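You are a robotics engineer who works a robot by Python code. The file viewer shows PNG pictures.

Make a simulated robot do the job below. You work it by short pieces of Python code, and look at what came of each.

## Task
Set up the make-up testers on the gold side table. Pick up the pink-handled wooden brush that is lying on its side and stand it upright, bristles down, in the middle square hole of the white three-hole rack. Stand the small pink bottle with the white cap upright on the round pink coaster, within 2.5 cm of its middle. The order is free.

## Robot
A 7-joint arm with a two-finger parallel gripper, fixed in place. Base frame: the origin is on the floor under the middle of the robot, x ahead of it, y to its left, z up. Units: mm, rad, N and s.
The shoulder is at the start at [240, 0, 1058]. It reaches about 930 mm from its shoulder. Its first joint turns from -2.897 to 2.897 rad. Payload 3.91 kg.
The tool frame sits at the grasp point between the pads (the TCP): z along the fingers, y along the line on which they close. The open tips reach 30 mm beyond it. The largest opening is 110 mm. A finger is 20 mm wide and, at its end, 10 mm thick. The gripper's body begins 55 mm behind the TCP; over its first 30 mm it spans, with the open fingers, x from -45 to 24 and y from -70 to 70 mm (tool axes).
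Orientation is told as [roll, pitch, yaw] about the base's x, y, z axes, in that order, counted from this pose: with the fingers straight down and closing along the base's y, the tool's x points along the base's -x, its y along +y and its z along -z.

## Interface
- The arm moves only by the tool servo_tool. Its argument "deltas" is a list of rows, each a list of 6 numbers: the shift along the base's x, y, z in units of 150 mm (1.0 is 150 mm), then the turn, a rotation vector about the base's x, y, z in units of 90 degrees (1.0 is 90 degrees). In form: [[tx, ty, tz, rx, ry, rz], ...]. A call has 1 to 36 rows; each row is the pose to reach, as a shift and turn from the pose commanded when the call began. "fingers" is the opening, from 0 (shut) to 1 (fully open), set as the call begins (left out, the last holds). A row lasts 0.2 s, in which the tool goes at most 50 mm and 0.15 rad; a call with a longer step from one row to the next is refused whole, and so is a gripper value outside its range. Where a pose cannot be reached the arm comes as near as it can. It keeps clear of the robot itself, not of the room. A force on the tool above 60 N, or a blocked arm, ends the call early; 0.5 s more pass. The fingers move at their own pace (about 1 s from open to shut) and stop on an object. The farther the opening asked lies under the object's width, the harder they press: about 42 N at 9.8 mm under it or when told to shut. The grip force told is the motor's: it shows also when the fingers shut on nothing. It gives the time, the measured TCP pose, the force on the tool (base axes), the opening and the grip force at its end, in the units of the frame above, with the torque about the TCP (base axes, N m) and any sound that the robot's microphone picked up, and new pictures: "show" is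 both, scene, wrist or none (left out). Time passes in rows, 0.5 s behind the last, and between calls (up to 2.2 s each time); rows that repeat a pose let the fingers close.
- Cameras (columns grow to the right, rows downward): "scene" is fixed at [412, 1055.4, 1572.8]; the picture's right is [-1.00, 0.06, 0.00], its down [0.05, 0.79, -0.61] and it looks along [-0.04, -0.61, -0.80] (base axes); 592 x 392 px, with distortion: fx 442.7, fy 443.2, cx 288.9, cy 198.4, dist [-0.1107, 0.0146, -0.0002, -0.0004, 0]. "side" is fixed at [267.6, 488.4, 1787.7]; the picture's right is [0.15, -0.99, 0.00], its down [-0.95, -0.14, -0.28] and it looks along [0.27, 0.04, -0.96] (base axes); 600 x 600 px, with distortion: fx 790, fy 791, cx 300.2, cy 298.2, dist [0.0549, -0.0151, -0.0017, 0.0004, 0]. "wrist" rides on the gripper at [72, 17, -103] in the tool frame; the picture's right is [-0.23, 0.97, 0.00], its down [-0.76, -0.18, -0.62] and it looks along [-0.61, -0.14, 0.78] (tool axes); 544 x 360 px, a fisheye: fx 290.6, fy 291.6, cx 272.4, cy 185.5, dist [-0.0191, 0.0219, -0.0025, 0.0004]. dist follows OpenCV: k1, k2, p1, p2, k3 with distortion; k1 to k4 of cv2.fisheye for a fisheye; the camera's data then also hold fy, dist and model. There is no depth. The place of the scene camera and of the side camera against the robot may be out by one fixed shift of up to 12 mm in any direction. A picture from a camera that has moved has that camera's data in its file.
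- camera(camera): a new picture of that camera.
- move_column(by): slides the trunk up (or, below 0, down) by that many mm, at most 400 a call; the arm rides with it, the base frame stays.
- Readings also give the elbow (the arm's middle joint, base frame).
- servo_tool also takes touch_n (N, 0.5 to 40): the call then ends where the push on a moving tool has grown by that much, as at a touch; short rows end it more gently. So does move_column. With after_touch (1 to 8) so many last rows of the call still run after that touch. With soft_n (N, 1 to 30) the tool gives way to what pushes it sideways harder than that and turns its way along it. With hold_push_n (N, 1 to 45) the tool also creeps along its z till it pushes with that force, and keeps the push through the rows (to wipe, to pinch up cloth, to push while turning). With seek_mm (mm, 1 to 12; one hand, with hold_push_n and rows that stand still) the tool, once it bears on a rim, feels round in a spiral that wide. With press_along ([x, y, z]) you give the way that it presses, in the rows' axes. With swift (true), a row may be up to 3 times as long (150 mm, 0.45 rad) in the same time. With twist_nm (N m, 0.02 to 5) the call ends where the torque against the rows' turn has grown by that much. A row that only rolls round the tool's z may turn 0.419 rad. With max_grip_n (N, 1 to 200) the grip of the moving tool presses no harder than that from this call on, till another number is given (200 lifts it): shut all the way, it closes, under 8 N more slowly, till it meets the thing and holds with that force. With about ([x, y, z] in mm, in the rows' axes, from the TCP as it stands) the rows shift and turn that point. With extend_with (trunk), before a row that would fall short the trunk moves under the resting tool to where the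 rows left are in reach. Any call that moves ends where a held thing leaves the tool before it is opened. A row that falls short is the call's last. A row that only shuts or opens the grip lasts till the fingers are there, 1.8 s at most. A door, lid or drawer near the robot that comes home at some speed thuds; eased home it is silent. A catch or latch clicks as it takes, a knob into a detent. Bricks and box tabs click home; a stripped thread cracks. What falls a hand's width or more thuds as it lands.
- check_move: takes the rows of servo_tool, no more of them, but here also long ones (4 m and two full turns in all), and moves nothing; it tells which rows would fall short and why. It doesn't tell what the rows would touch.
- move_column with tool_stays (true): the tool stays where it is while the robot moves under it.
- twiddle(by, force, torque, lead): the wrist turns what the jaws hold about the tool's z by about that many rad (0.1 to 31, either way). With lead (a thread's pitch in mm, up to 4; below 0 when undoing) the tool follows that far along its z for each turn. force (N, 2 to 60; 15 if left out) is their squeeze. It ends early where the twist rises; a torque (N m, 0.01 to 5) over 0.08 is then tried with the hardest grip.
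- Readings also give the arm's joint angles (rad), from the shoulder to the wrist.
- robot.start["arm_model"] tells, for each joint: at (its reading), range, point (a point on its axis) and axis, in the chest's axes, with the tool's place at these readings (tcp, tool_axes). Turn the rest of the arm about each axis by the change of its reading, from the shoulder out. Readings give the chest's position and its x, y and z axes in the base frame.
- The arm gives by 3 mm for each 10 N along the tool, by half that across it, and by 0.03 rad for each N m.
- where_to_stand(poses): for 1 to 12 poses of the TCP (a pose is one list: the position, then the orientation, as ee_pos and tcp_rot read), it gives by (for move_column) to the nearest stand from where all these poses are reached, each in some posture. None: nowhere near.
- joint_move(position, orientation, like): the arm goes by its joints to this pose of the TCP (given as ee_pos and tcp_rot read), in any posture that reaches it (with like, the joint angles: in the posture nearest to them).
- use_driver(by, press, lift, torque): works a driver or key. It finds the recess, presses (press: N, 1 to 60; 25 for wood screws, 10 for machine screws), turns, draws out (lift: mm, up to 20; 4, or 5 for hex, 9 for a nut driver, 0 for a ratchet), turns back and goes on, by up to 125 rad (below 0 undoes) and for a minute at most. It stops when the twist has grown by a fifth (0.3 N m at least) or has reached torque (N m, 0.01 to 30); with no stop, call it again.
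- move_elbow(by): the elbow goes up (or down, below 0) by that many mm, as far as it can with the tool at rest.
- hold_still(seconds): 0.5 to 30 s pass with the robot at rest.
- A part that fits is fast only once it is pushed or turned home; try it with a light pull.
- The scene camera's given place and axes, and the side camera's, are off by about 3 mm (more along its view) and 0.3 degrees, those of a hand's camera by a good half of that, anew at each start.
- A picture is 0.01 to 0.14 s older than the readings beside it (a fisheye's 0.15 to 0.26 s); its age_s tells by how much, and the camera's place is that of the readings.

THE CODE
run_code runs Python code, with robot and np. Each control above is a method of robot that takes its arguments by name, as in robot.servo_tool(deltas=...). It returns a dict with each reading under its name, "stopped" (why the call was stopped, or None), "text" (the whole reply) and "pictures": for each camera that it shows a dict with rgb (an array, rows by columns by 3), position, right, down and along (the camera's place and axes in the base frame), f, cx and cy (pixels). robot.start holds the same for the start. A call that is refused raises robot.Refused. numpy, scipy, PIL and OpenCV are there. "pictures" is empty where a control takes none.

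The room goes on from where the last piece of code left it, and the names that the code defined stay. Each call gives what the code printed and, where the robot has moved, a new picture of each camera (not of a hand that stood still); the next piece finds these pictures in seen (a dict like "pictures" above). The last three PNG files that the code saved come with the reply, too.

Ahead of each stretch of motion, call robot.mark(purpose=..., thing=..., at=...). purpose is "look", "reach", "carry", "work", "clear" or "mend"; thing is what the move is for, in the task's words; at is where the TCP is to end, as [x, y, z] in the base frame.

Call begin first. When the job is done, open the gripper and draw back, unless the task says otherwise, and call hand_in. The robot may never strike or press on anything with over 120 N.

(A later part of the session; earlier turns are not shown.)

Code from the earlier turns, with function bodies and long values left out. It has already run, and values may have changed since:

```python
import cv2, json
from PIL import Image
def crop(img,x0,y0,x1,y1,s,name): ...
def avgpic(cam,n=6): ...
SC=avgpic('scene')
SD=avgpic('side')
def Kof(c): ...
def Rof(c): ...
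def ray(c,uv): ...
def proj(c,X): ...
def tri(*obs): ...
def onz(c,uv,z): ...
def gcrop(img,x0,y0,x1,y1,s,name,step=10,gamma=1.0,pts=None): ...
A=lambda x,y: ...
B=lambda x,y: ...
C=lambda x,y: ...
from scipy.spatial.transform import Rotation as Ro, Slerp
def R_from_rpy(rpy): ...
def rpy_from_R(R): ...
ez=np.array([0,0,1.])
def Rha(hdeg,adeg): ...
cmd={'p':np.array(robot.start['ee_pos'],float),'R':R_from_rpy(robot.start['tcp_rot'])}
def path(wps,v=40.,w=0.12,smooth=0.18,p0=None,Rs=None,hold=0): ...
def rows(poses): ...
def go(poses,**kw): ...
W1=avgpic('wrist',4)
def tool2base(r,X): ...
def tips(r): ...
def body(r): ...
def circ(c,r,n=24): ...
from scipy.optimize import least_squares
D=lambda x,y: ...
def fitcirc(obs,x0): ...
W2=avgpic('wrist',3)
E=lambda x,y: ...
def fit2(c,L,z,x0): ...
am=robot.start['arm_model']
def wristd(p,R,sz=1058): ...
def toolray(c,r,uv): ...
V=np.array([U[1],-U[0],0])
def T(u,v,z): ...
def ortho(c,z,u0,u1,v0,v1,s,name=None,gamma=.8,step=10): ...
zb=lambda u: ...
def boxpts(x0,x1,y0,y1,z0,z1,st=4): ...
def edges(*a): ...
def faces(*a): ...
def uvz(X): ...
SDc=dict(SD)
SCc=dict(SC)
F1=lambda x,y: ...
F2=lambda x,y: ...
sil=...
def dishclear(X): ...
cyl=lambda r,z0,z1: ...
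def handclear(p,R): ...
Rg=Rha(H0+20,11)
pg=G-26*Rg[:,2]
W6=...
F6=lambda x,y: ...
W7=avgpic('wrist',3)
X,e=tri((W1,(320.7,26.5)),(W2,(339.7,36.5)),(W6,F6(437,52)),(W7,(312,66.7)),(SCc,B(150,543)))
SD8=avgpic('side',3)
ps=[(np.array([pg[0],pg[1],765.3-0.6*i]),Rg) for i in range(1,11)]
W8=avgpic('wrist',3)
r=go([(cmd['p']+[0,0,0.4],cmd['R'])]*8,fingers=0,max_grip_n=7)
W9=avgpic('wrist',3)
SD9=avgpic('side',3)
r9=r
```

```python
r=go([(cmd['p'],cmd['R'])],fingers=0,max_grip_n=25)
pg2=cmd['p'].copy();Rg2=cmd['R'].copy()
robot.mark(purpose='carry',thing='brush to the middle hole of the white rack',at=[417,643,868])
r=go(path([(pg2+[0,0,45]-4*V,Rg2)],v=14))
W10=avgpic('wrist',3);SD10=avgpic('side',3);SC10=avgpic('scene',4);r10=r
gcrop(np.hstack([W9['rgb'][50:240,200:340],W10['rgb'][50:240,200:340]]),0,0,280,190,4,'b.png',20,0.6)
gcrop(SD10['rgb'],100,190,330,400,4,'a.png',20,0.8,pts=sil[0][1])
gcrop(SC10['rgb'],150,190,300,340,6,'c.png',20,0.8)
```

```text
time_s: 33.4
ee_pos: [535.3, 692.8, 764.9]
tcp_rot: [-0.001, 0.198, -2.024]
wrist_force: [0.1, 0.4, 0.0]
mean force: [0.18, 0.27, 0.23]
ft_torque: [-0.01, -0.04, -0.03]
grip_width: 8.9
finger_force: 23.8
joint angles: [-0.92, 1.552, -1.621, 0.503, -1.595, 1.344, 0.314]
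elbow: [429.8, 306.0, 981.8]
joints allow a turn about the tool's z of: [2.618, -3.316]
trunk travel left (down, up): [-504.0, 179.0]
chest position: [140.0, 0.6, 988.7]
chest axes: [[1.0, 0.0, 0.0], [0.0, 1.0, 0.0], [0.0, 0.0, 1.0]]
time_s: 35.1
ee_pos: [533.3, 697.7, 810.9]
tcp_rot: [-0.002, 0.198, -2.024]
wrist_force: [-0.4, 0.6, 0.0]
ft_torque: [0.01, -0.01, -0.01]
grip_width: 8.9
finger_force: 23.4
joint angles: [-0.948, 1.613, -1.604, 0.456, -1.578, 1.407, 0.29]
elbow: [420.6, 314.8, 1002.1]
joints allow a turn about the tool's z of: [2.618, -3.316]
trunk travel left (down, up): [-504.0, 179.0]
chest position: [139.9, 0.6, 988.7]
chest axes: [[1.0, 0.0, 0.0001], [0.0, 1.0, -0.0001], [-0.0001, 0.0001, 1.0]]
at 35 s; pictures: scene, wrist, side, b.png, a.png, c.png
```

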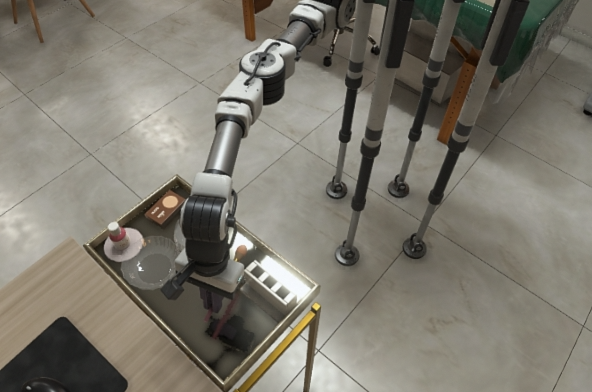

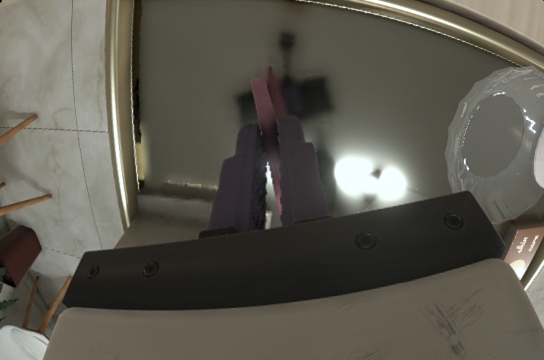

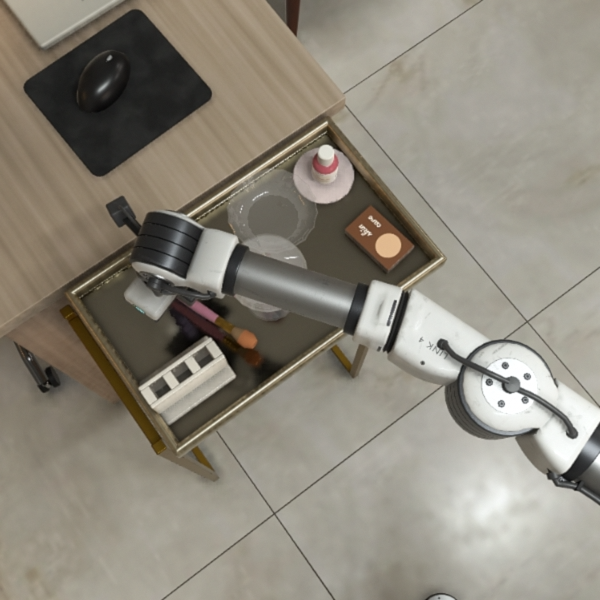

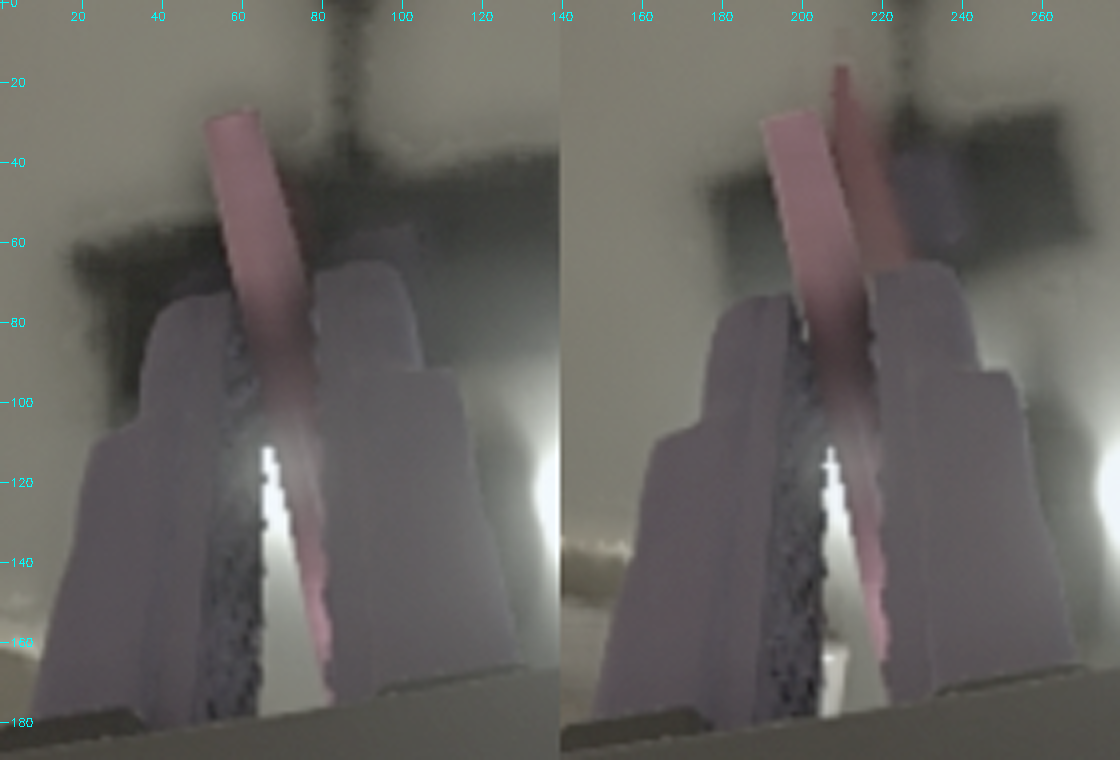

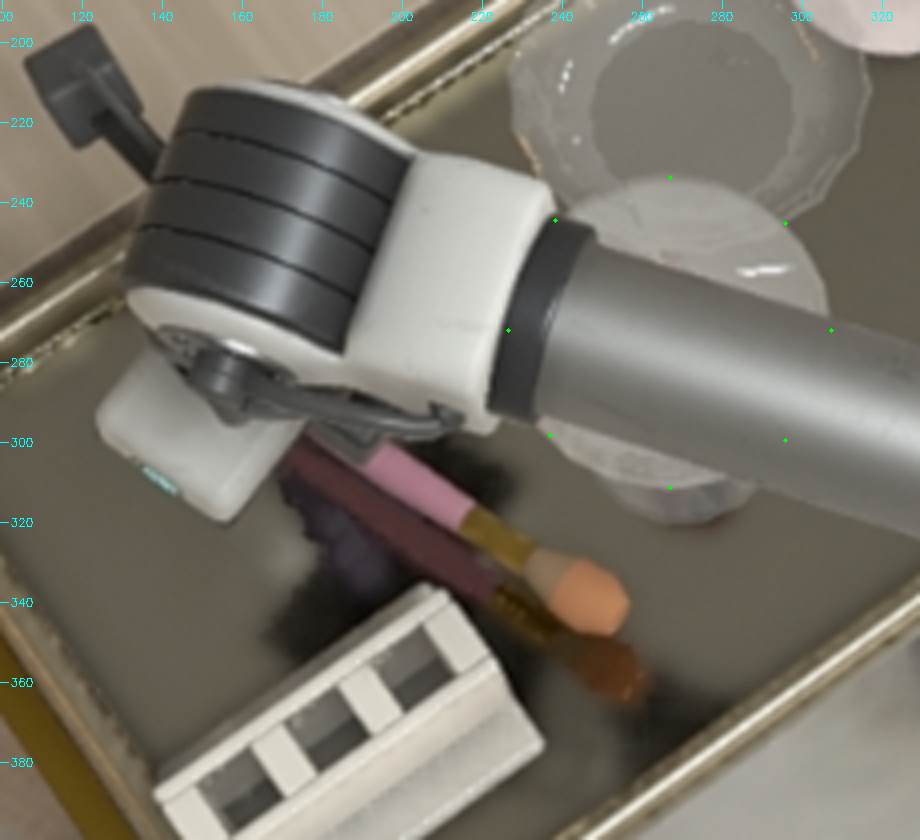

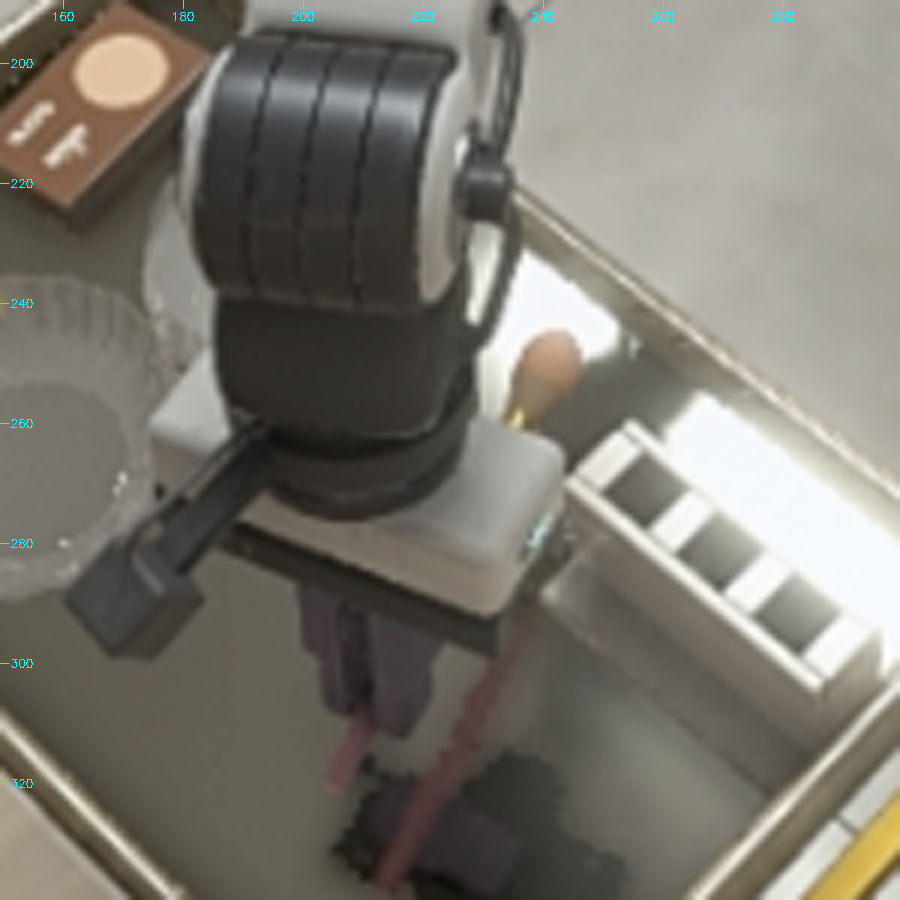

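```python
def intool(r,X): return (np.array(X)-r['ee_pos'])@R_from_rpy(r['tcp_rot'])
hc,e=tri((SD10,(247.7,338.3)),(SC10,(241,249.8)));print(hc,e,intool(r10,hc))
SC10c=dict(SC10);SC10c['position']=SCc['position']
he,e=tri((SC10c,(205.7,320.0)),(W10,(257,78.7)));print(he,e,intool(r10,he))
print('on table',intool(r9,onz(SDc,(252.5,345.2),749)),intool(r9,onz(W9,(257.4,78.5),741.2)))
Hs=[(170.3,370),(183.6,361),(192.3,373.5),(179,382.8)];Hc=[(269.8,288.3),(262,281.8),(269.3,274.7),(277,281.2)]
HC=np.array([tri((SD,a),(SC,b))[0] for a,b in zip(Hs,Hc)]);print(HC,HC.mean(0),uvz(HC))
Image.fromarray(np.vstack([ortho(c,800,-55,-10,-135,-10,7,gamma=1)[0] for c in (SDc,SCc,W1)])).save('a.png')
```

```text
[483.8 589.3 798.1] [2.7, 2.7] [-119.32068685    2.93802763  -10.88998084]
[550.1 731.1 784.1] [0.3, 0.3] [31.38187573  0.54715807 33.62913163]
on table [-119.26364747    2.06471727   -7.71293295] [34.27666069  0.04332683 31.04913291]
[[428.5 679.3 800.3]
 [442.6 664.8 800.3]
 [428.2 650.8 801.3]
 [414.  665.3 800.7]] [428.325 665.05  800.65 ] [[-21.2 -81.7 800.3]
 [-21.3 -61.5 800.3]
 [-41.4 -61.5 801.3]
 [-41.4 -81.8 800.7]]
at 35 s; pictures: a.png
```

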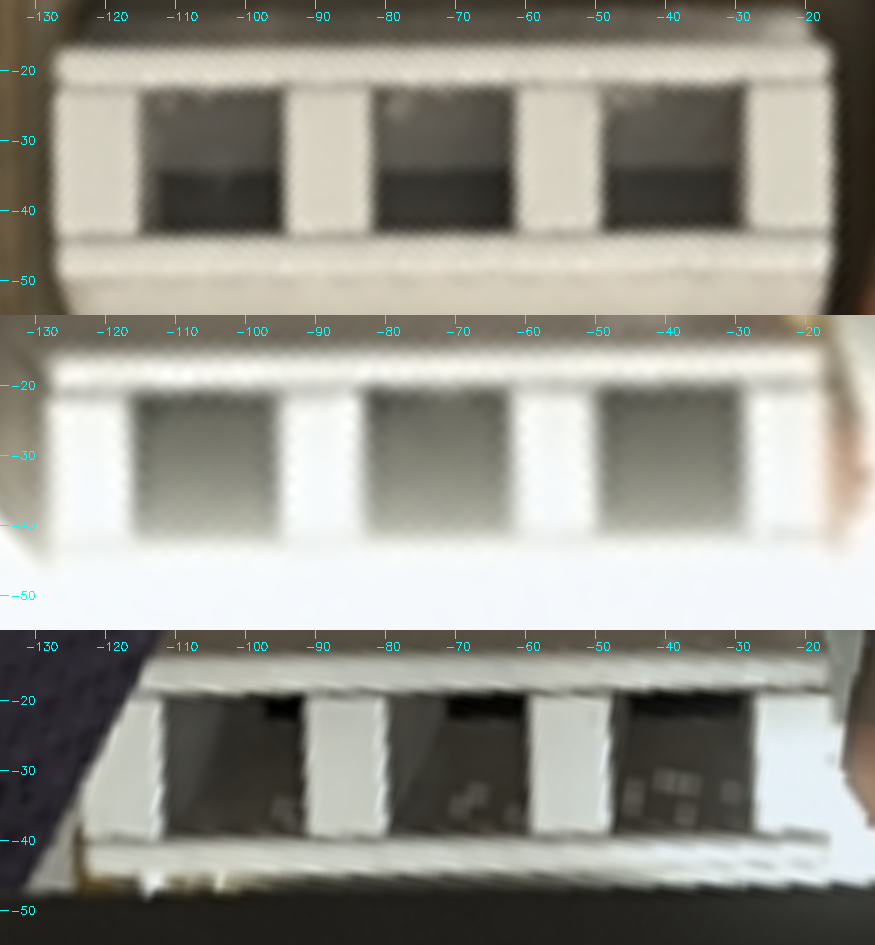

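```python
bd=np.array([np.cos(np.radians(14)),-0.015,np.sin(np.radians(14))]);bd/=np.linalg.norm(bd)
tipT=np.array([-131.5,2.6,-7.8])
def upright(R,bd):
    d=R@bd;ax=np.cross(d,ez);return Ro.from_rotvec(ax/np.linalg.norm(ax)*np.arccos(d@ez)).as_matrix()@R
Rf=upright(Rha(64,104),bd);hole=np.array([428.5,665,795.])
ph=hole+[0,0,22]-Rf@tipT;print(ph,rpy_from_R(Rf))
gp=np.array([0,0,25.])
def at(u,v,z,a,h=64.3): R=Rha(h,a);return (T(u,v,z)-R@gp,R)
ps=path([at(66,-32,850,15),at(40,-58,912,42),at(0,-70,958,78),(ph+[0,0,8],Rf),(ph,Rf)],v=28,w=.1)
bpts=np.vstack([tipT+bd*s+o for s in np.arange(0,170,8) for o in ([0,10,0],[0,-10,0])])
for p,R in ps: print(uvz(p+R@tipT),min(handclear(p,R).values()),round(dishclear(p+bpts@R.T),1),wristd(p,R,989))
print(len(ps),robot.check_move(deltas=rows(ps+[(ph-[0,0,40],Rf),(ph-[0,0,85],Rf),(ph-[35,72,75],Rf)]))['text'])
```

```text
[417.28079628 643.49757963 946.50531026] [-3.07966844  1.3259995   1.17709327]
[[-58.2  25.5 800.2]] 22.1 30.6 713.0
[[-59.   22.7 815.4]] 32.4 26.4 710.4
[[-60.8  18.2 834.1]] 46.4 24.0 703.8
[[-63.5  13.3 844.4]] 51.4 29.7 690.8
[[-66.8   7.6 846.6]] 51.6 36.3 671.1
[[-69.4   1.3 846.5]] 53.2 43.3 649.8
[[-71.   -5.3 846.9]] 57.4 50.4 629.2
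[[-71.6 -11.6 846.6]] 62.5 56.8 609.2
[[-71.3 -17.1 844.7]] 66.6 61.7 589.3
[[-70.1 -21.9 841.4]] 69.7 65.5 569.9
[[-68.2 -26.6 838.4]] 73.0 69.0 551.7
[[-65.6 -31.6 836.3]] 76.8 72.6 535.1
[[-62.5 -36.8 835.2]] 81.0 76.2 520.3
[[-58.8 -42.1 834.9]] 85.4 79.8 507.5
[[-54.5 -47.4 833.7]] 89.0 83.2 496.8
[[-49.9 -52.6 831.2]] 91.9 86.5 488.4
[[-44.9 -57.8 828. ]] 94.4 89.8 482.9
[[-39.8 -62.9 825.9]] 92.8 93.3 480.1
[[-34.9 -67.8 823.9]] 90.7 96.9 480.2
[[-31.8 -70.9 822.9]] 89.1 99.3 481.8
[[-31.2 -71.5 817. ]] 85.5 99.7 483.2
21 would fall short: row 17, 18, 19, 20, 21, 22, 23, 24 (row 17: joint 2, 5 at its end (1 is at the shoulder); short by 7.0 mm and 0.105 rad; another posture of the arm reaches the last pose; with extend_with the robot looks for a place from which the rows are in reach)
at 35 s; pictures: scene, wrist, side
```

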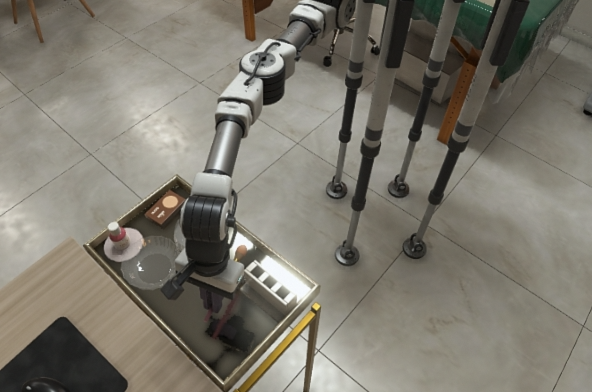

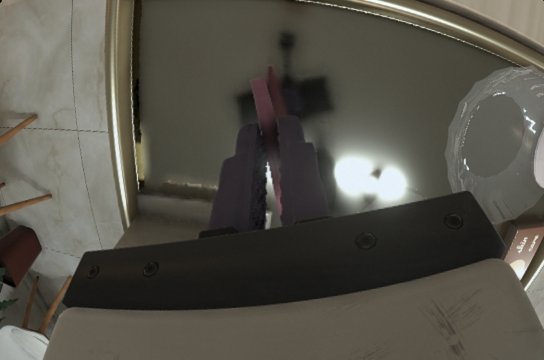

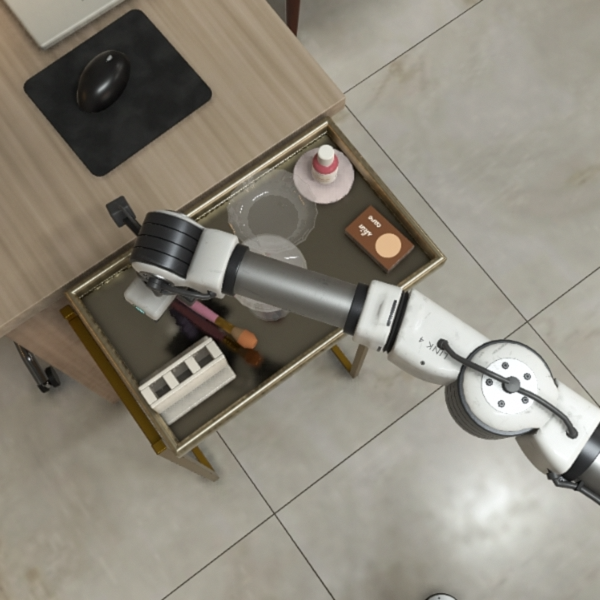

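```python
q0=np.array(am['at']);AX=np.array(am['axis']);PT=np.array(am['point']);RG=np.array(am['range'])
def fk(q,cz=988.7):
    R=np.eye(3);t=np.zeros(3);J=[]
    for i in range(7):
        J.append(R@PT[i]+t)
        Ri=Ro.from_rotvec(AX[i]/np.linalg.norm(AX[i])*(q[i]-q0[i])).as_matrix()
        t=R@(PT[i]-Ri@PT[i])+t;R=R@Ri
    c=np.array([140,0,cz]);return R@np.array(am['tcp'])+t+c,R@np.array(am['tool_axes']).T,np.array(J)+c
qn=np.array(r10['joint angles']);print(fk(qn)[0],r10['ee_pos'])
def ik(p,R,qs,ezt,cz=988.7):
    def f(q):
        a,b,J=fk(q,cz);return np.r_[a-p,300*Ro.from_matrix(b@R.T).as_rotvec(),.2*(J[3][2]-ezt)]
    s=least_squares(f,qs);return s.x,np.abs(s.fun).max()
np.set_printoptions(suppress=True,precision=2,linewidth=160)
for h in (50,64,75):
  R=upright(Rha(h,104),bd)
  for dz in (25,-55):
    p=hole+[0,0,dz]-R@tipT
    for e in (780,850,930,1000):
        q,er=ik(p,R,[-.5,1.4,-1.7,1.7,0,-1,-1.3],e);print(h,dz,e,q,round(er,2),fk(q)[2][3])
```

```text
[533.1011903  697.49734969 811.78167591] [533.3, 697.7, 810.9]
50 25 780 [-0.63  0.92 -1.24  1.79 -0.75 -1.25 -1.9 ] 0.0 [456.74 200.75 780.  ]
50 25 850 [-0.57  1.17 -1.47  1.79 -0.6  -1.41 -1.7 ] 0.0 [500.25 209.44 850.  ]
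50 25 930 [-0.57  1.42 -1.67  1.79 -0.42 -1.53 -1.48] 0.0 [519.41 222.08 930.  ]
50 25 1000 [-0.61  1.63 -1.85  1.79 -0.25 -1.6  -1.27] 0.0 [ 514.7   235.05 1000.  ]
50 -55 780 [-0.57  0.94 -1.47  1.71 -0.82 -1.29 -1.66] 0.0 [468.92 186.74 780.  ]
50 -55 850 [-0.57  1.19 -1.68  1.71 -0.65 -1.46 -1.48] 0.0 [501.64 207.7  850.  ]
50 -55 930 [-0.62  1.44 -1.89  1.71 -0.43 -1.59 -1.26] 0.0 [509.24 234.3  930.  ]
50 -55 1000 [-0.72  1.65 -2.09  1.71 -0.22 -1.66 -1.04] 0.0 [ 491.47  259.74 1000.  ]
64 25 780 [-0.47  0.93 -1.3   1.88 -0.62 -0.98 -1.87] 0.0 [486.83 162.34 780.  ]
64 25 850 [-0.42  1.17 -1.51  1.88 -0.56 -1.11 -1.63] 0.0 [528.98 167.59 850.  ]
64 25 930 [-0.43  1.42 -1.69  1.88 -0.46 -1.24 -1.4 ] 0.0 [548.75 179.06 930.  ]
64 25 1000 [-0.47  1.63 -1.85  1.88 -0.37 -1.32 -1.19] 0.0 [ 545.7  193.  1000. ]
64 -55 780 [-0.4   0.95 -1.53  1.8  -0.79 -1.   -1.6 ] 0.0 [496.41 146.74 780.  ]
64 -55 850 [-0.41  1.19 -1.71  1.8  -0.69 -1.16 -1.4 ] 0.0 [530.09 165.67 850.  ]
64 -55 930 [-0.48  1.44 -1.9   1.8  -0.56 -1.32 -1.18] 0.0 [540.42 192.71 930.  ]
64 -55 1000 [-0.57  1.65 -2.09  1.8  -0.42 -1.42 -0.97] 0.0 [ 526.25  220.84 1000.  ]
75 25 780 [-0.36  0.93 -1.32  1.9  -0.5  -0.73 -1.87] 0.0 [502.46 135.62 780.  ]
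75 25 850 [-0.32  1.17 -1.52  1.9  -0.54 -0.85 -1.57] 0.0 [544.52 137.34 850.  ]
75 25 930 [-0.33  1.42 -1.69  1.9  -0.53 -0.98 -1.3 ] 0.0 [565.15 147.19 930.  ]
75 25 1000 [-0.37  1.63 -1.85  1.9  -0.49 -1.08 -1.09] 0.0 [ 563.46  161.49 1000.  ]
75 -55 780 [-0.3   0.95 -1.54  1.82 -0.78 -0.74 -1.53] 0.0 [510.34 119.13 780.  ]
75 -55 850 [-0.31  1.19 -1.72  1.82 -0.76 -0.91 -1.3 ] 0.0 [545.43 135.31 850.  ]
75 -55 930 [-0.38  1.44 -1.91  1.82 -0.68 -1.08 -1.07] 0.0 [558.21 161.65 930.  ]
75 -55 1000 [-0.47  1.65 -2.09  1.82 -0.59 -1.21 -0.86] 0.0 [ 546.85  191.18 1000.  ]
at 35 s; pictures: none, as the robot has not moved
```

```python
Rf=upright(Rha(66,104),bd);ph=hole+[0,0,28]-Rf@tipT
qf,_=ik(ph,Rf,[-.5,1.4,-1.7,1.7,0,-1,-1.3],960)
pm,Rm=at(58,-42,875,21)
qm,_=ik(pm,Rm,qn,1030);print(qm,qf)
for s in np.linspace(0,1,16):
    p,R,J=fk(qm+(qf-qm)*s);st=pm+(ph-pm)*s
    fa=np.linspace(J[3],J[5],30)
    print(p.round(),round(np.linalg.norm(p-st)),uvz(p+R@tipT),min(handclear(p,R).values()),round(dishclear(p+bpts@R.T),1),round(dishclear(fa)-45))
ps=path([at(67,-27,830,13),(pm,Rm)],v=26,w=.08)
print([ (uvz(p+R@tipT),round(dishclear(p+bpts@R.T))) for p,R in ps],robot.check_move(deltas=rows(ps))['text'])
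```

```text
[-0.78  1.67 -1.44  0.87 -1.76  1.42  0.53] [-0.42  1.51 -1.75  1.89 -0.43 -1.23 -1.3 ]
[509. 698. 898.] 0 [[-67.6   6.3 858.5]] 57.6 39.6 129
[478. 723. 896.] 38 [[-59.3 -17.3 842.4]] 81.4 58.3 122
[445. 742. 898.] 73 [[-53.6 -45.2 829.3]] 99.4 81.8 116
[413. 756. 905.] 104 [[-50.6 -75.9 820.5]] 112.1 111.8 111
[383. 764. 916.] 130 [[ -50.2 -107.7  816.4]] 113.0 143.7 107
[357. 768. 929.] 151 [[ -51.5 -138.5  817.5]] 108.5 174.5 105
[337. 767. 945.] 165 [[ -53.5 -166.1  823.3]] 101.9 201.9 104
[324. 763. 961.] 173 [[ -54.9 -188.5  832.7]] 98.5 224.1 105
[317. 757. 975.] 175 [[ -54.5 -204.1  844.2]] 100.6 239.2 109
[318. 748. 987.] 169 [[ -51.7 -211.5  855.7]] 108.1 245.8 115
[326. 737. 995.] 156 [[ -46.3 -210.   864.8]] 111.3 243.3 118
[339. 724. 998.] 137 [[ -39.2 -199.3  869.4]] 118.6 231.2 122
[356. 709. 995.] 111 [[ -31.8 -179.3  867.9]] 124.7 209.6 128
[376. 691. 987.] 79 [[ -26.3 -150.8  859.3]] 118.8 179.3 137
[397. 669. 972.] 42 [[ -25.3 -114.5  843.9]] 105.4 141.6 148
[418. 643. 953.] 0 [[-31.2 -71.5 823. ]] 86.7 99.8 160
[(array([[-58.1,  26. , 799.5]]), 31), (array([[-58.7,  24.2, 813.3]]), 26), (array([[-60.4,  20.4, 832. ]]), 22), (array([[-64. ,  13.8, 845.9]]), 29), (array([[-66.4,   8.9, 854.3]]), 36), (array([[-67.6,   6.3, 858.5]]), 40)] every row is in reach
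at 35 s; pictures: scene, wrist, side
```

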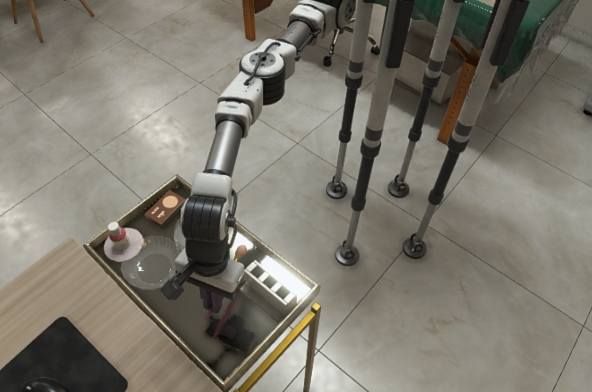

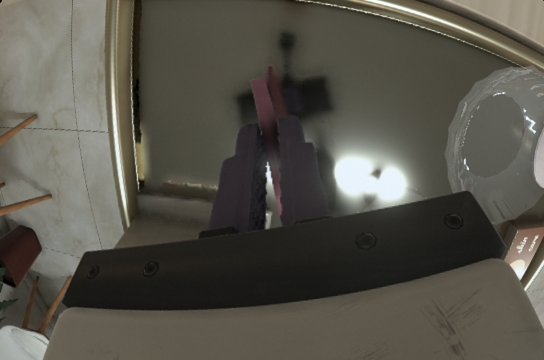

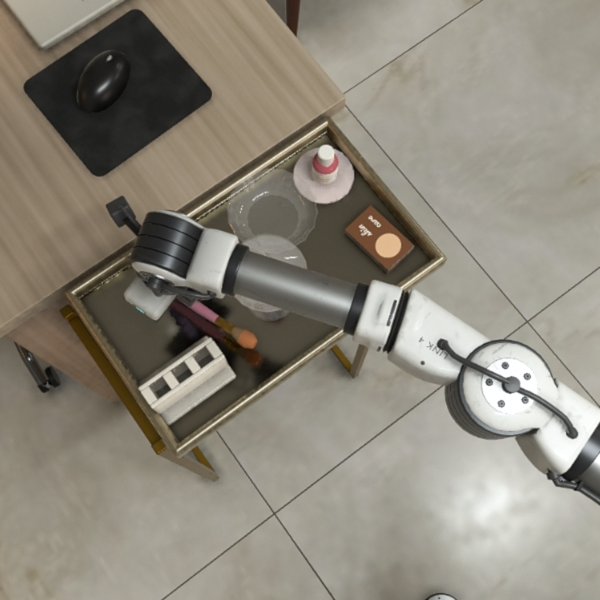

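```python
pm,Rm=at(55,-38,910,20)
ps=path([at(67,-27,835,13),(pm,Rm)],v=28,w=.08)
c=robot.check_move(deltas=rows(ps))['text'];print(c)
if c.startswith('every'):
    r=go(ps); qm=np.array(r['joint angles'])
    ph=hole+[0,0,35]-Rf@tipT; qf,_=ik(ph,Rf,qf,960)
    sim=[fk(qm+(qf-qm)*s) for s in np.linspace(0,1,30)]
    zmin=min((p+R@tipT)[2] for p,R,J in sim);cl=min(min(handclear(p,R).values()) for p,R,J in sim);print(zmin,cl)
    if not r['stopped'] and zmin>825 and cl>30:
        r=robot.joint_move(position=ph.tolist(),orientation=rpy_from_R(Rf).tolist(),like=qf.tolist());print(r['text'])
        cmd['p']=np.array(r['ee_pos'],float);cmd['R']=R_from_rpy(r['tcp_rot'])
        W11=avgpic('wrist',4);SD11=avgpic('side',6);SC11=avgpic('scene',8);r11=r
        gcrop(np.hstack([W10['rgb'][50:240,200:340],W11['rgb'][50:240,200:340]]),0,0,280,190,4,'b.png',20,0.6)
        gcrop(SD11['rgb'],100,300,260,450,6,'a.png',10,0.8,pts=proj(SDc,tool2base(r,[tipT,tipT+171*bd])+[0,0,5]))
        gcrop(SC11['rgb'],230,195,310,305,9,'c.png',10,0.9,pts=proj(SCc,tool2base(r,[tipT,tipT+171*bd])+[0,0,5]))
```

```text
every row is in reach
time_s: 36.8
ee_pos: [509.1, 695.1, 933.1]
tcp_rot: [0.002, 0.348, -2.018]
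wrist_force: [-0.4, 0.4, 0.0]
ft_torque: [0.02, 0.02, 0.01]
grip_width: 8.9
finger_force: 23.8
joint angles: [-0.799, 1.785, -1.564, 0.803, -1.585, 1.419, 0.492]
elbow: [462.0, 276.9, 1068.2]
joints allow a turn about the tool's z of: [2.443, -3.491]
trunk travel left (down, up): [-504.0, 179.0]
chest position: [140.0, 0.5, 988.7]
chest axes: [[1.0, 0.0, 0.0], [0.0, 1.0, 0.0002], [0.0, -0.0002, 1.0]]
825.9343715880844 75.8
Traceback (most recent call last):
  File "code27", line 11, in <module>
    r=robot.joint_move(position=ph.tolist(),orientation=rpy_from_R(Rf).tolist(),like=qf.tolist());print(r['text'])
Refused: it found no way there; nothing moved
at 37 s; pictures: scene, wrist, side
```

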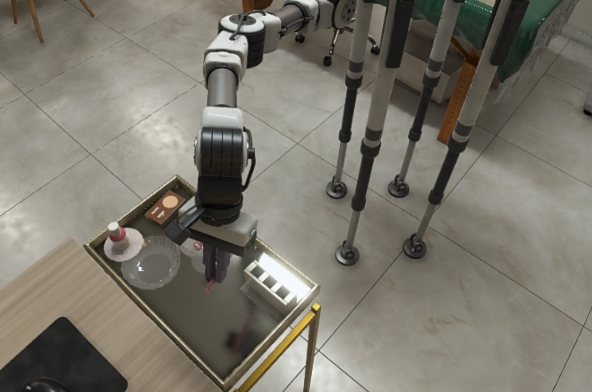

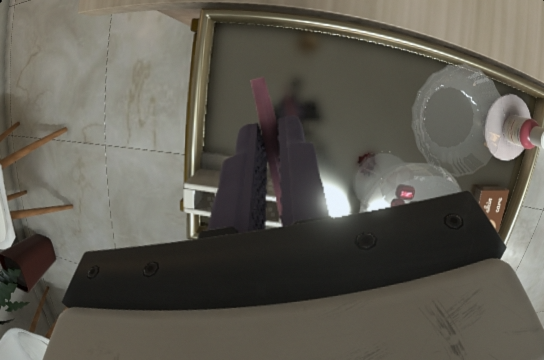

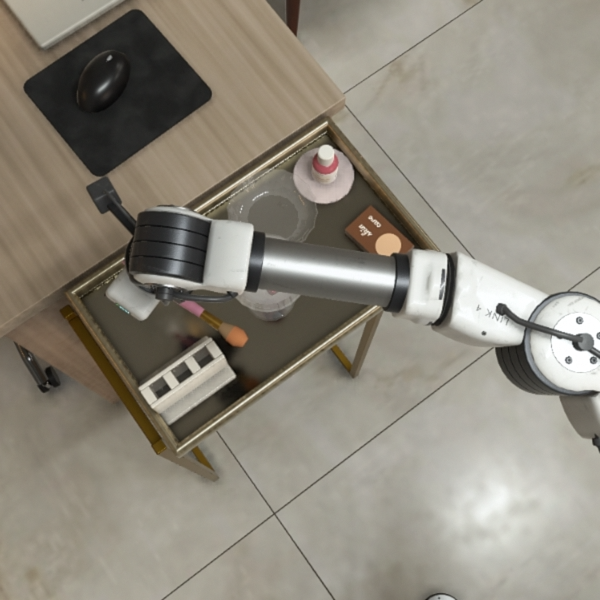

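```python
print(qm,qf,[round(np.linalg.norm(np.cross(p-pm,(ph-pm)/np.linalg.norm(ph-pm)))) for p,R,J in sim])
def chk(ps): return robot.check_move(deltas=rows(ps))['text']
def tail(ph,Rf): return [(ph-[0,0,45],Rf),(ph-[0,0,92],Rf),(ph-[0,0,80]-80*np.r_[Rf[:2,2],0],Rf)]
jp=[fk(qm+(qf-qm)*s)[:2] for s in np.linspace(0,1,31)[1:]]
print('joint path',chk(jp+tail(ph,Rf)))
for h in (40,66,80,90,100):
    R=upright(Rha(h,104),bd);p=hole+[0,0,35]-R@tipT
    print(h,handclear(p-[0,0,90],R),chk(path([(p,R)],v=28,w=.1)+tail(p,R)))
```

```text
[-0.8   1.78 -1.56  0.8  -1.58  1.42  0.49] [-0.42  1.51 -1.73  1.89 -0.42 -1.22 -1.32] [2, 22, 41, 58, 75, 90, 103, 115, 125, 133, 139, 144, 148, 150, 150, 149, 147, 143, 138, 132, 125, 116, 107, 95, 83, 69, 54, 37, 19, 0]
joint path every row is in reach
40 {'rail': 101.6, 'box': 132.7, 'wr': 150.4, 'cam': 167.9} every row is in reach
66 {'rail': 61.0, 'box': 98.1, 'wr': 101.1, 'cam': 119.9} would fall short: row 13, 14, 15, 16, 17, 18, 19, 20 (row 13: joint 2, 5 at its end (1 is at the shoulder); short by 8.0 mm and 0.105 rad; another posture of the arm reaches the last pose; with extend_with the robot looks for a place from which the rows are in reach)
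80 {'rail': 40.8, 'box': 77.7, 'wr': 71.6, 'cam': 92.8} would fall short: row 12, 13, 14, 15, 16, 17, 18, 19, 20 (row 12: joint 5 at its end (1 is at the shoulder); short by 4.0 mm and 0.052 rad; another posture of the arm reaches the last pose; with extend_with the robot looks for a place from which the rows are in reach)
90 {'rail': 26.7, 'box': 63.3, 'wr': 49.7, 'cam': 73.2} every row is in reach
100 {'rail': 9.1, 'box': 46.9, 'wr': 27.7, 'cam': 55.0} every row is in reach
at 37 s; pictures: scene, wrist, side
```

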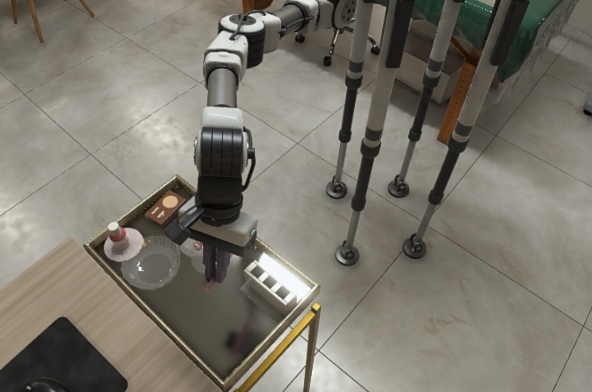

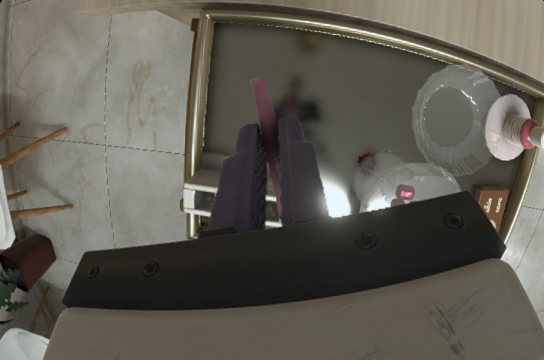

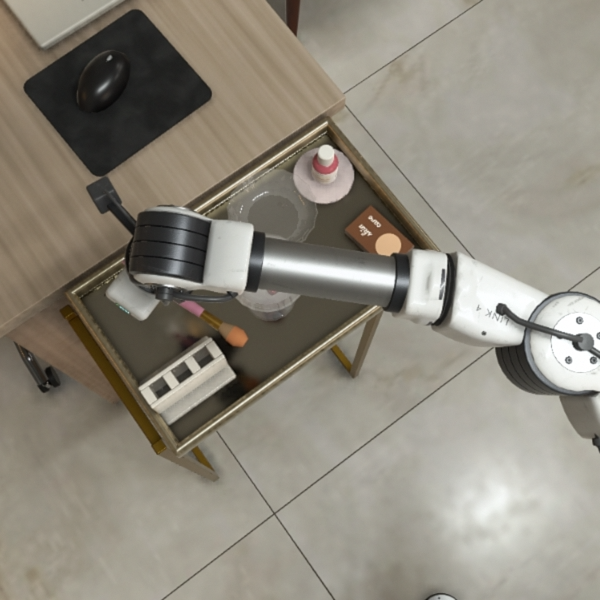

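```python
best=[]
for h in (75,82):
  R=upright(Rha(h,104),bd);p=hole+[0,0,30]-R@tipT
  for e in (980,1040):
    q,_=ik(p,R,qf,e)
    for d1 in (0.08,0.13,0.17):
        n=24;vel=np.minimum(1,np.minimum(np.arange(1,n+1),np.arange(n,0,-1))/3.);S=np.cumsum(vel)/vel.sum()
        jp=[fk(qm+(q-qm)*s+np.sin(np.pi*s)*np.array([d1,0.03,0,0,0,0,0]))[:2] for s in S];jp[-1]=(p,R)
        Lp=sum(np.linalg.norm(a[0]-b[0]) for a,b in zip(jp,[(pm,Rm)]+jp))
        st=max(Ro.from_matrix(a[1]@b[1].T).magnitude() for a,b in zip(jp,[(pm,Rm)]+jp))
        cl=min(min(handclear(*x).values()) for x in jp);zm=min((a+b@tipT)[2] for a,b in jp)
        c=chk(jp+tail(p,R));print(h,e,d1,round(Lp),round(st,3),cl,round(zm),c[:60]);best.append((h,e,d1,jp))
```

```text
75 980 0.08 256 0.132 64.9 825 every row is in reach
75 980 0.13 217 0.126 46.9 825 every row is in reach
75 980 0.17 200 0.122 33.4 825 every row is in reach
75 1040 0.08 271 0.13 77.7 825 every row is in reach
75 1040 0.13 231 0.125 64.4 825 every row is in reach
75 1040 0.17 212 0.121 51.1 825 every row is in reach
82 980 0.08 217 0.121 50.8 825 every row is in reach
82 980 0.13 185 0.116 32.8 825 every row is in reach
82 980 0.17 178 0.112 22.2 825 every row is in reach
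82 1040 0.08 231 0.12 67.2 825 every row is in reach
82 1040 0.13 198 0.115 49.6 825 every row is in reach
82 1040 0.17 188 0.111 36.9 825 every row is in reach
at 37 s; pictures: scene, wrist, side
```

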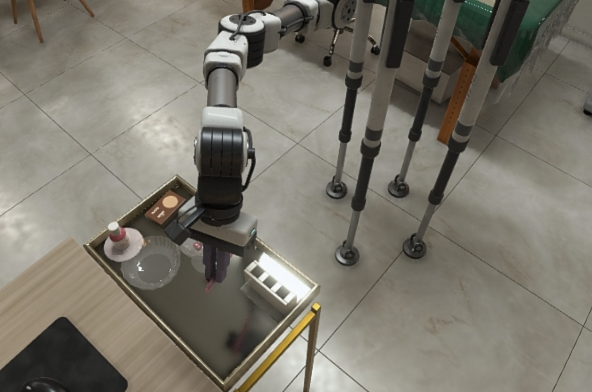

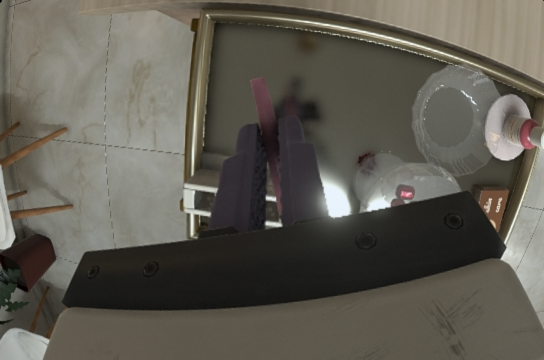

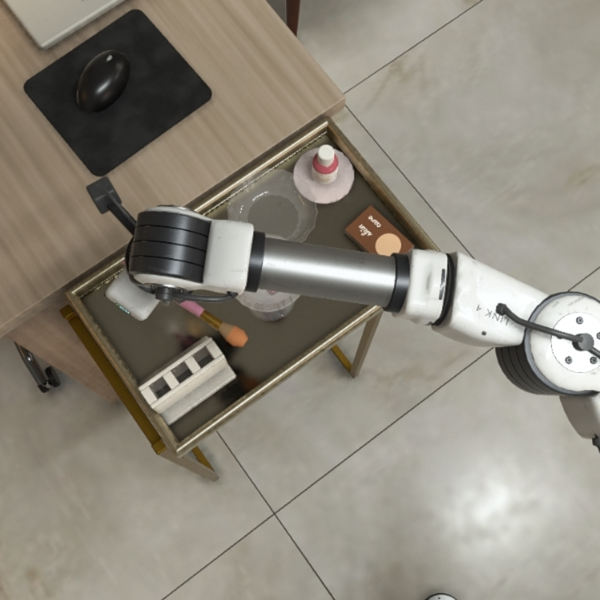

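```python
jp=[b[3] for b in best if b[:3]==(75,1040,0.13)][0];ph,Rf=jp[-1]
robot.mark(purpose='carry',thing='brush to the middle hole of the white rack',at=(ph-[0,0,85]).tolist())
r=go(jp)
W11=avgpic('wrist',4);SD11=avgpic('side',6);SC11=avgpic('scene',8);r11=r
gcrop(np.hstack([W10['rgb'][50:240,200:340],W11['rgb'][50:240,200:340]]),0,0,280,190,4,'b.png',20,0.6)
gcrop(SD11['rgb'],100,300,260,450,6,'a.png',10,0.8,pts=proj(SDc,tool2base(r,[tipT,tipT+171*bd])+[0,0,5]))
gcrop(SC11['rgb'],230,195,310,305,9,'c.png',10,0.9,pts=proj(SCc,tool2base(r,[tipT,tipT+171*bd])+[0,0,5]))
```

```text
time_s: 42.4
ee_pos: [421.6, 644.2, 952.1]
tcp_rot: [-3.085, 1.329, 1.36]
wrist_force: [0.0, -0.4, -0.4]
ft_torque: [-0.03, 0.0, -0.01]
grip_width: 8.9
finger_force: 24.3
joint angles: [-1.852, 0.545, 0.7, 1.897, -2.862, 0.574, -0.538]
elbow: [203.7, 209.1, 693.6]
joints allow a turn about the tool's z of: [0.349, -2.443]
trunk travel left (down, up): [-504.0, 179.0]
chest position: [140.0, 0.6, 988.8]
chest axes: [[1.0, 0.0, 0.0], [0.0, 1.0, 0.0], [0.0, 0.0, 1.0]]
at 42 s; pictures: scene, wrist, side, b.png, a.png, c.png
```

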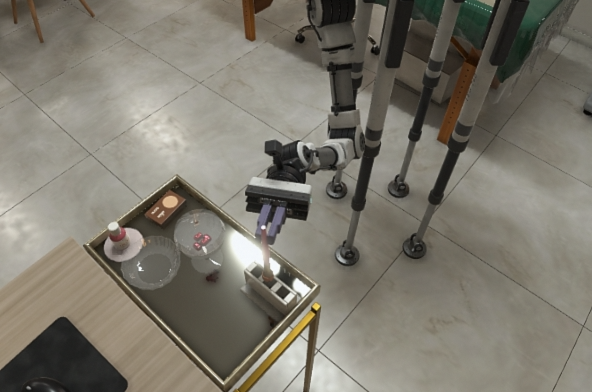

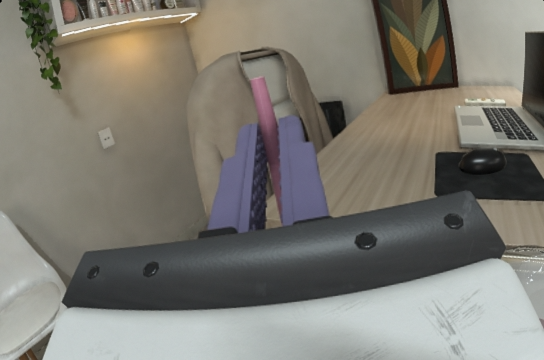

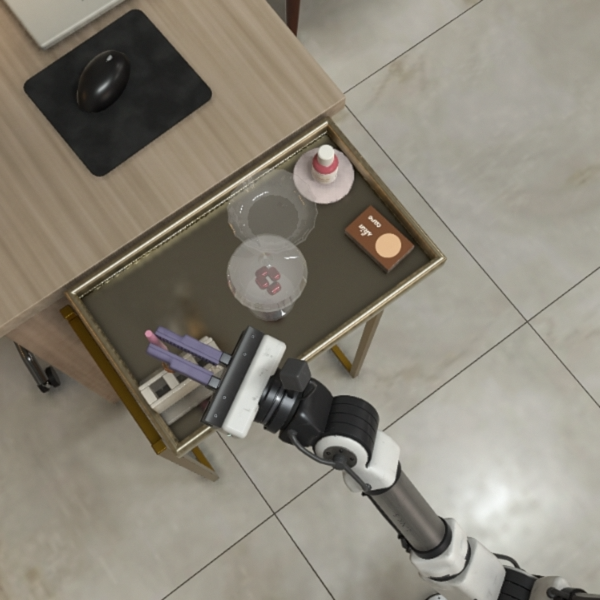

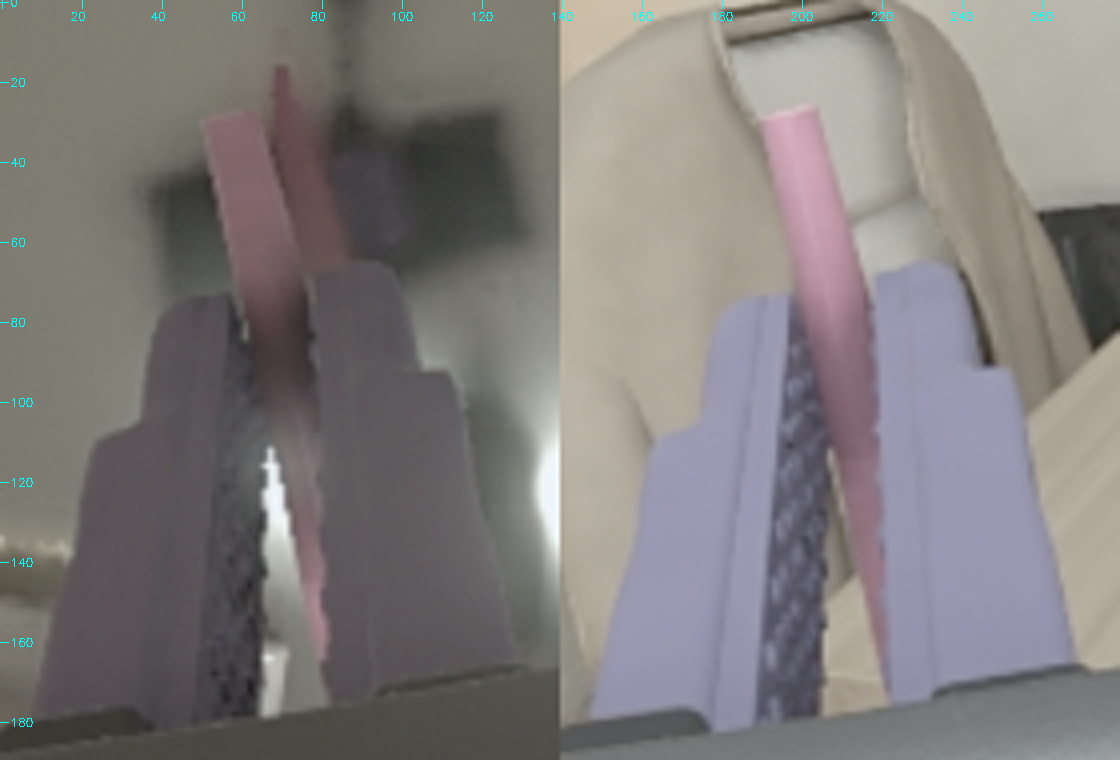

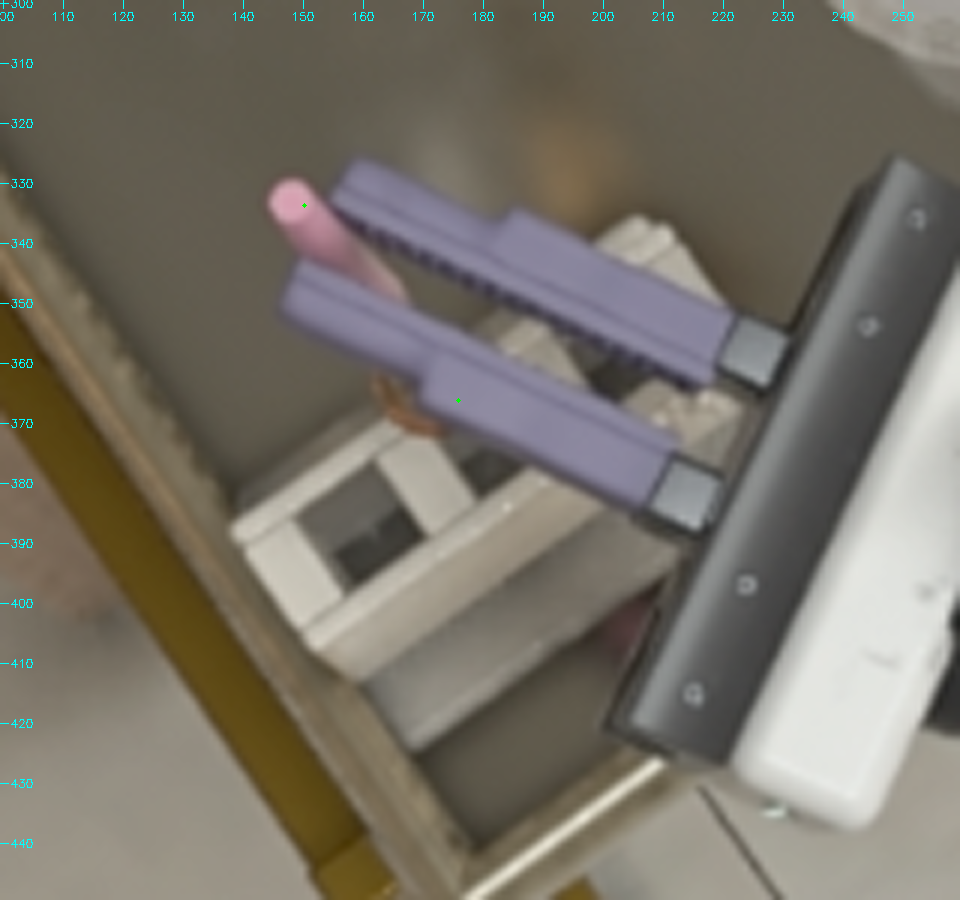

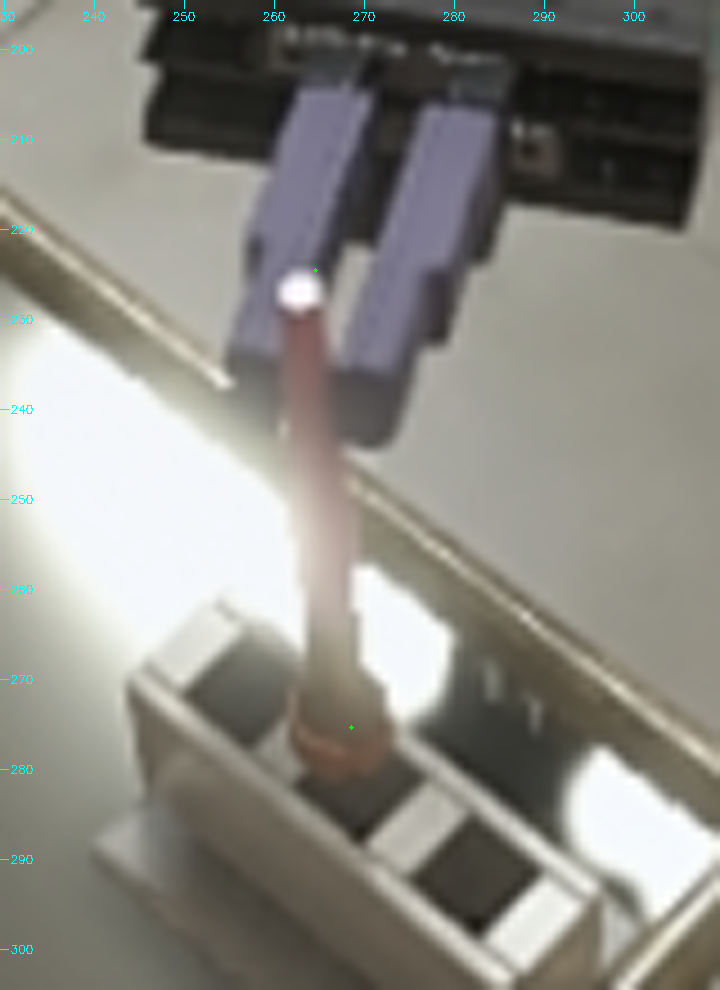

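```python
top,e=tri((SDc,(147.9,332.7)),(SCc,(262.7,226.7)));print(top,e,intool(r11,top))
HCc=np.array([tri((SDc,a),(SCc,b))[0] for a,b in zip(Hs,Hc)]);hc0=HCc.mean(0);print(hc0)
def withpos(c,ref): d=dict(c);d['position']=ref['position'];return d
def headview(SDx,SCx,zh,name):
    out=[]
    for c,z in ((SDc,800.6),(withpos(SDx,SDc),zh),(SCc,800.6),(withpos(SCx,SCc),zh)):
        im=ortho(c,z,-56,-6,-97,-47,10,gamma=.8)[0]; out.append(im)
    cs=[(-32.3,-71.6),(-32.3,-71.6),(-31.2,-72.2),(-31.2,-72.2)]
    for im,(u,v) in zip(out,cs): cv2.circle(im,(int((v+97)*10),int((-6-u)*10)),106,(0,255,0),1)
    Image.fromarray(np.vstack([np.hstack(out[:2]),np.hstack(out[2:])])).save(name)
headview(SD11,SC11,top[2]-160,'a.png')
d=np.abs(SD11['rgb'].astype(int)-SD['rgb']).max(2);Image.fromarray(cv2.resize(np.clip(d*4,0,255).astype(np.uint8)[90:480,50:460],None,fx=2,fy=2)).save('b.png')
print(ph,rpy_from_R(Rf))
```

```text
[430.7 670.4 996.7] [0.9, 0.9] [36.71  1.3  37.54]
[427.77 664.6  797.38]
[421.59 641.75 954.51] [-3.08  1.33  1.37]
at 42 s; pictures: a.png, b.png
```

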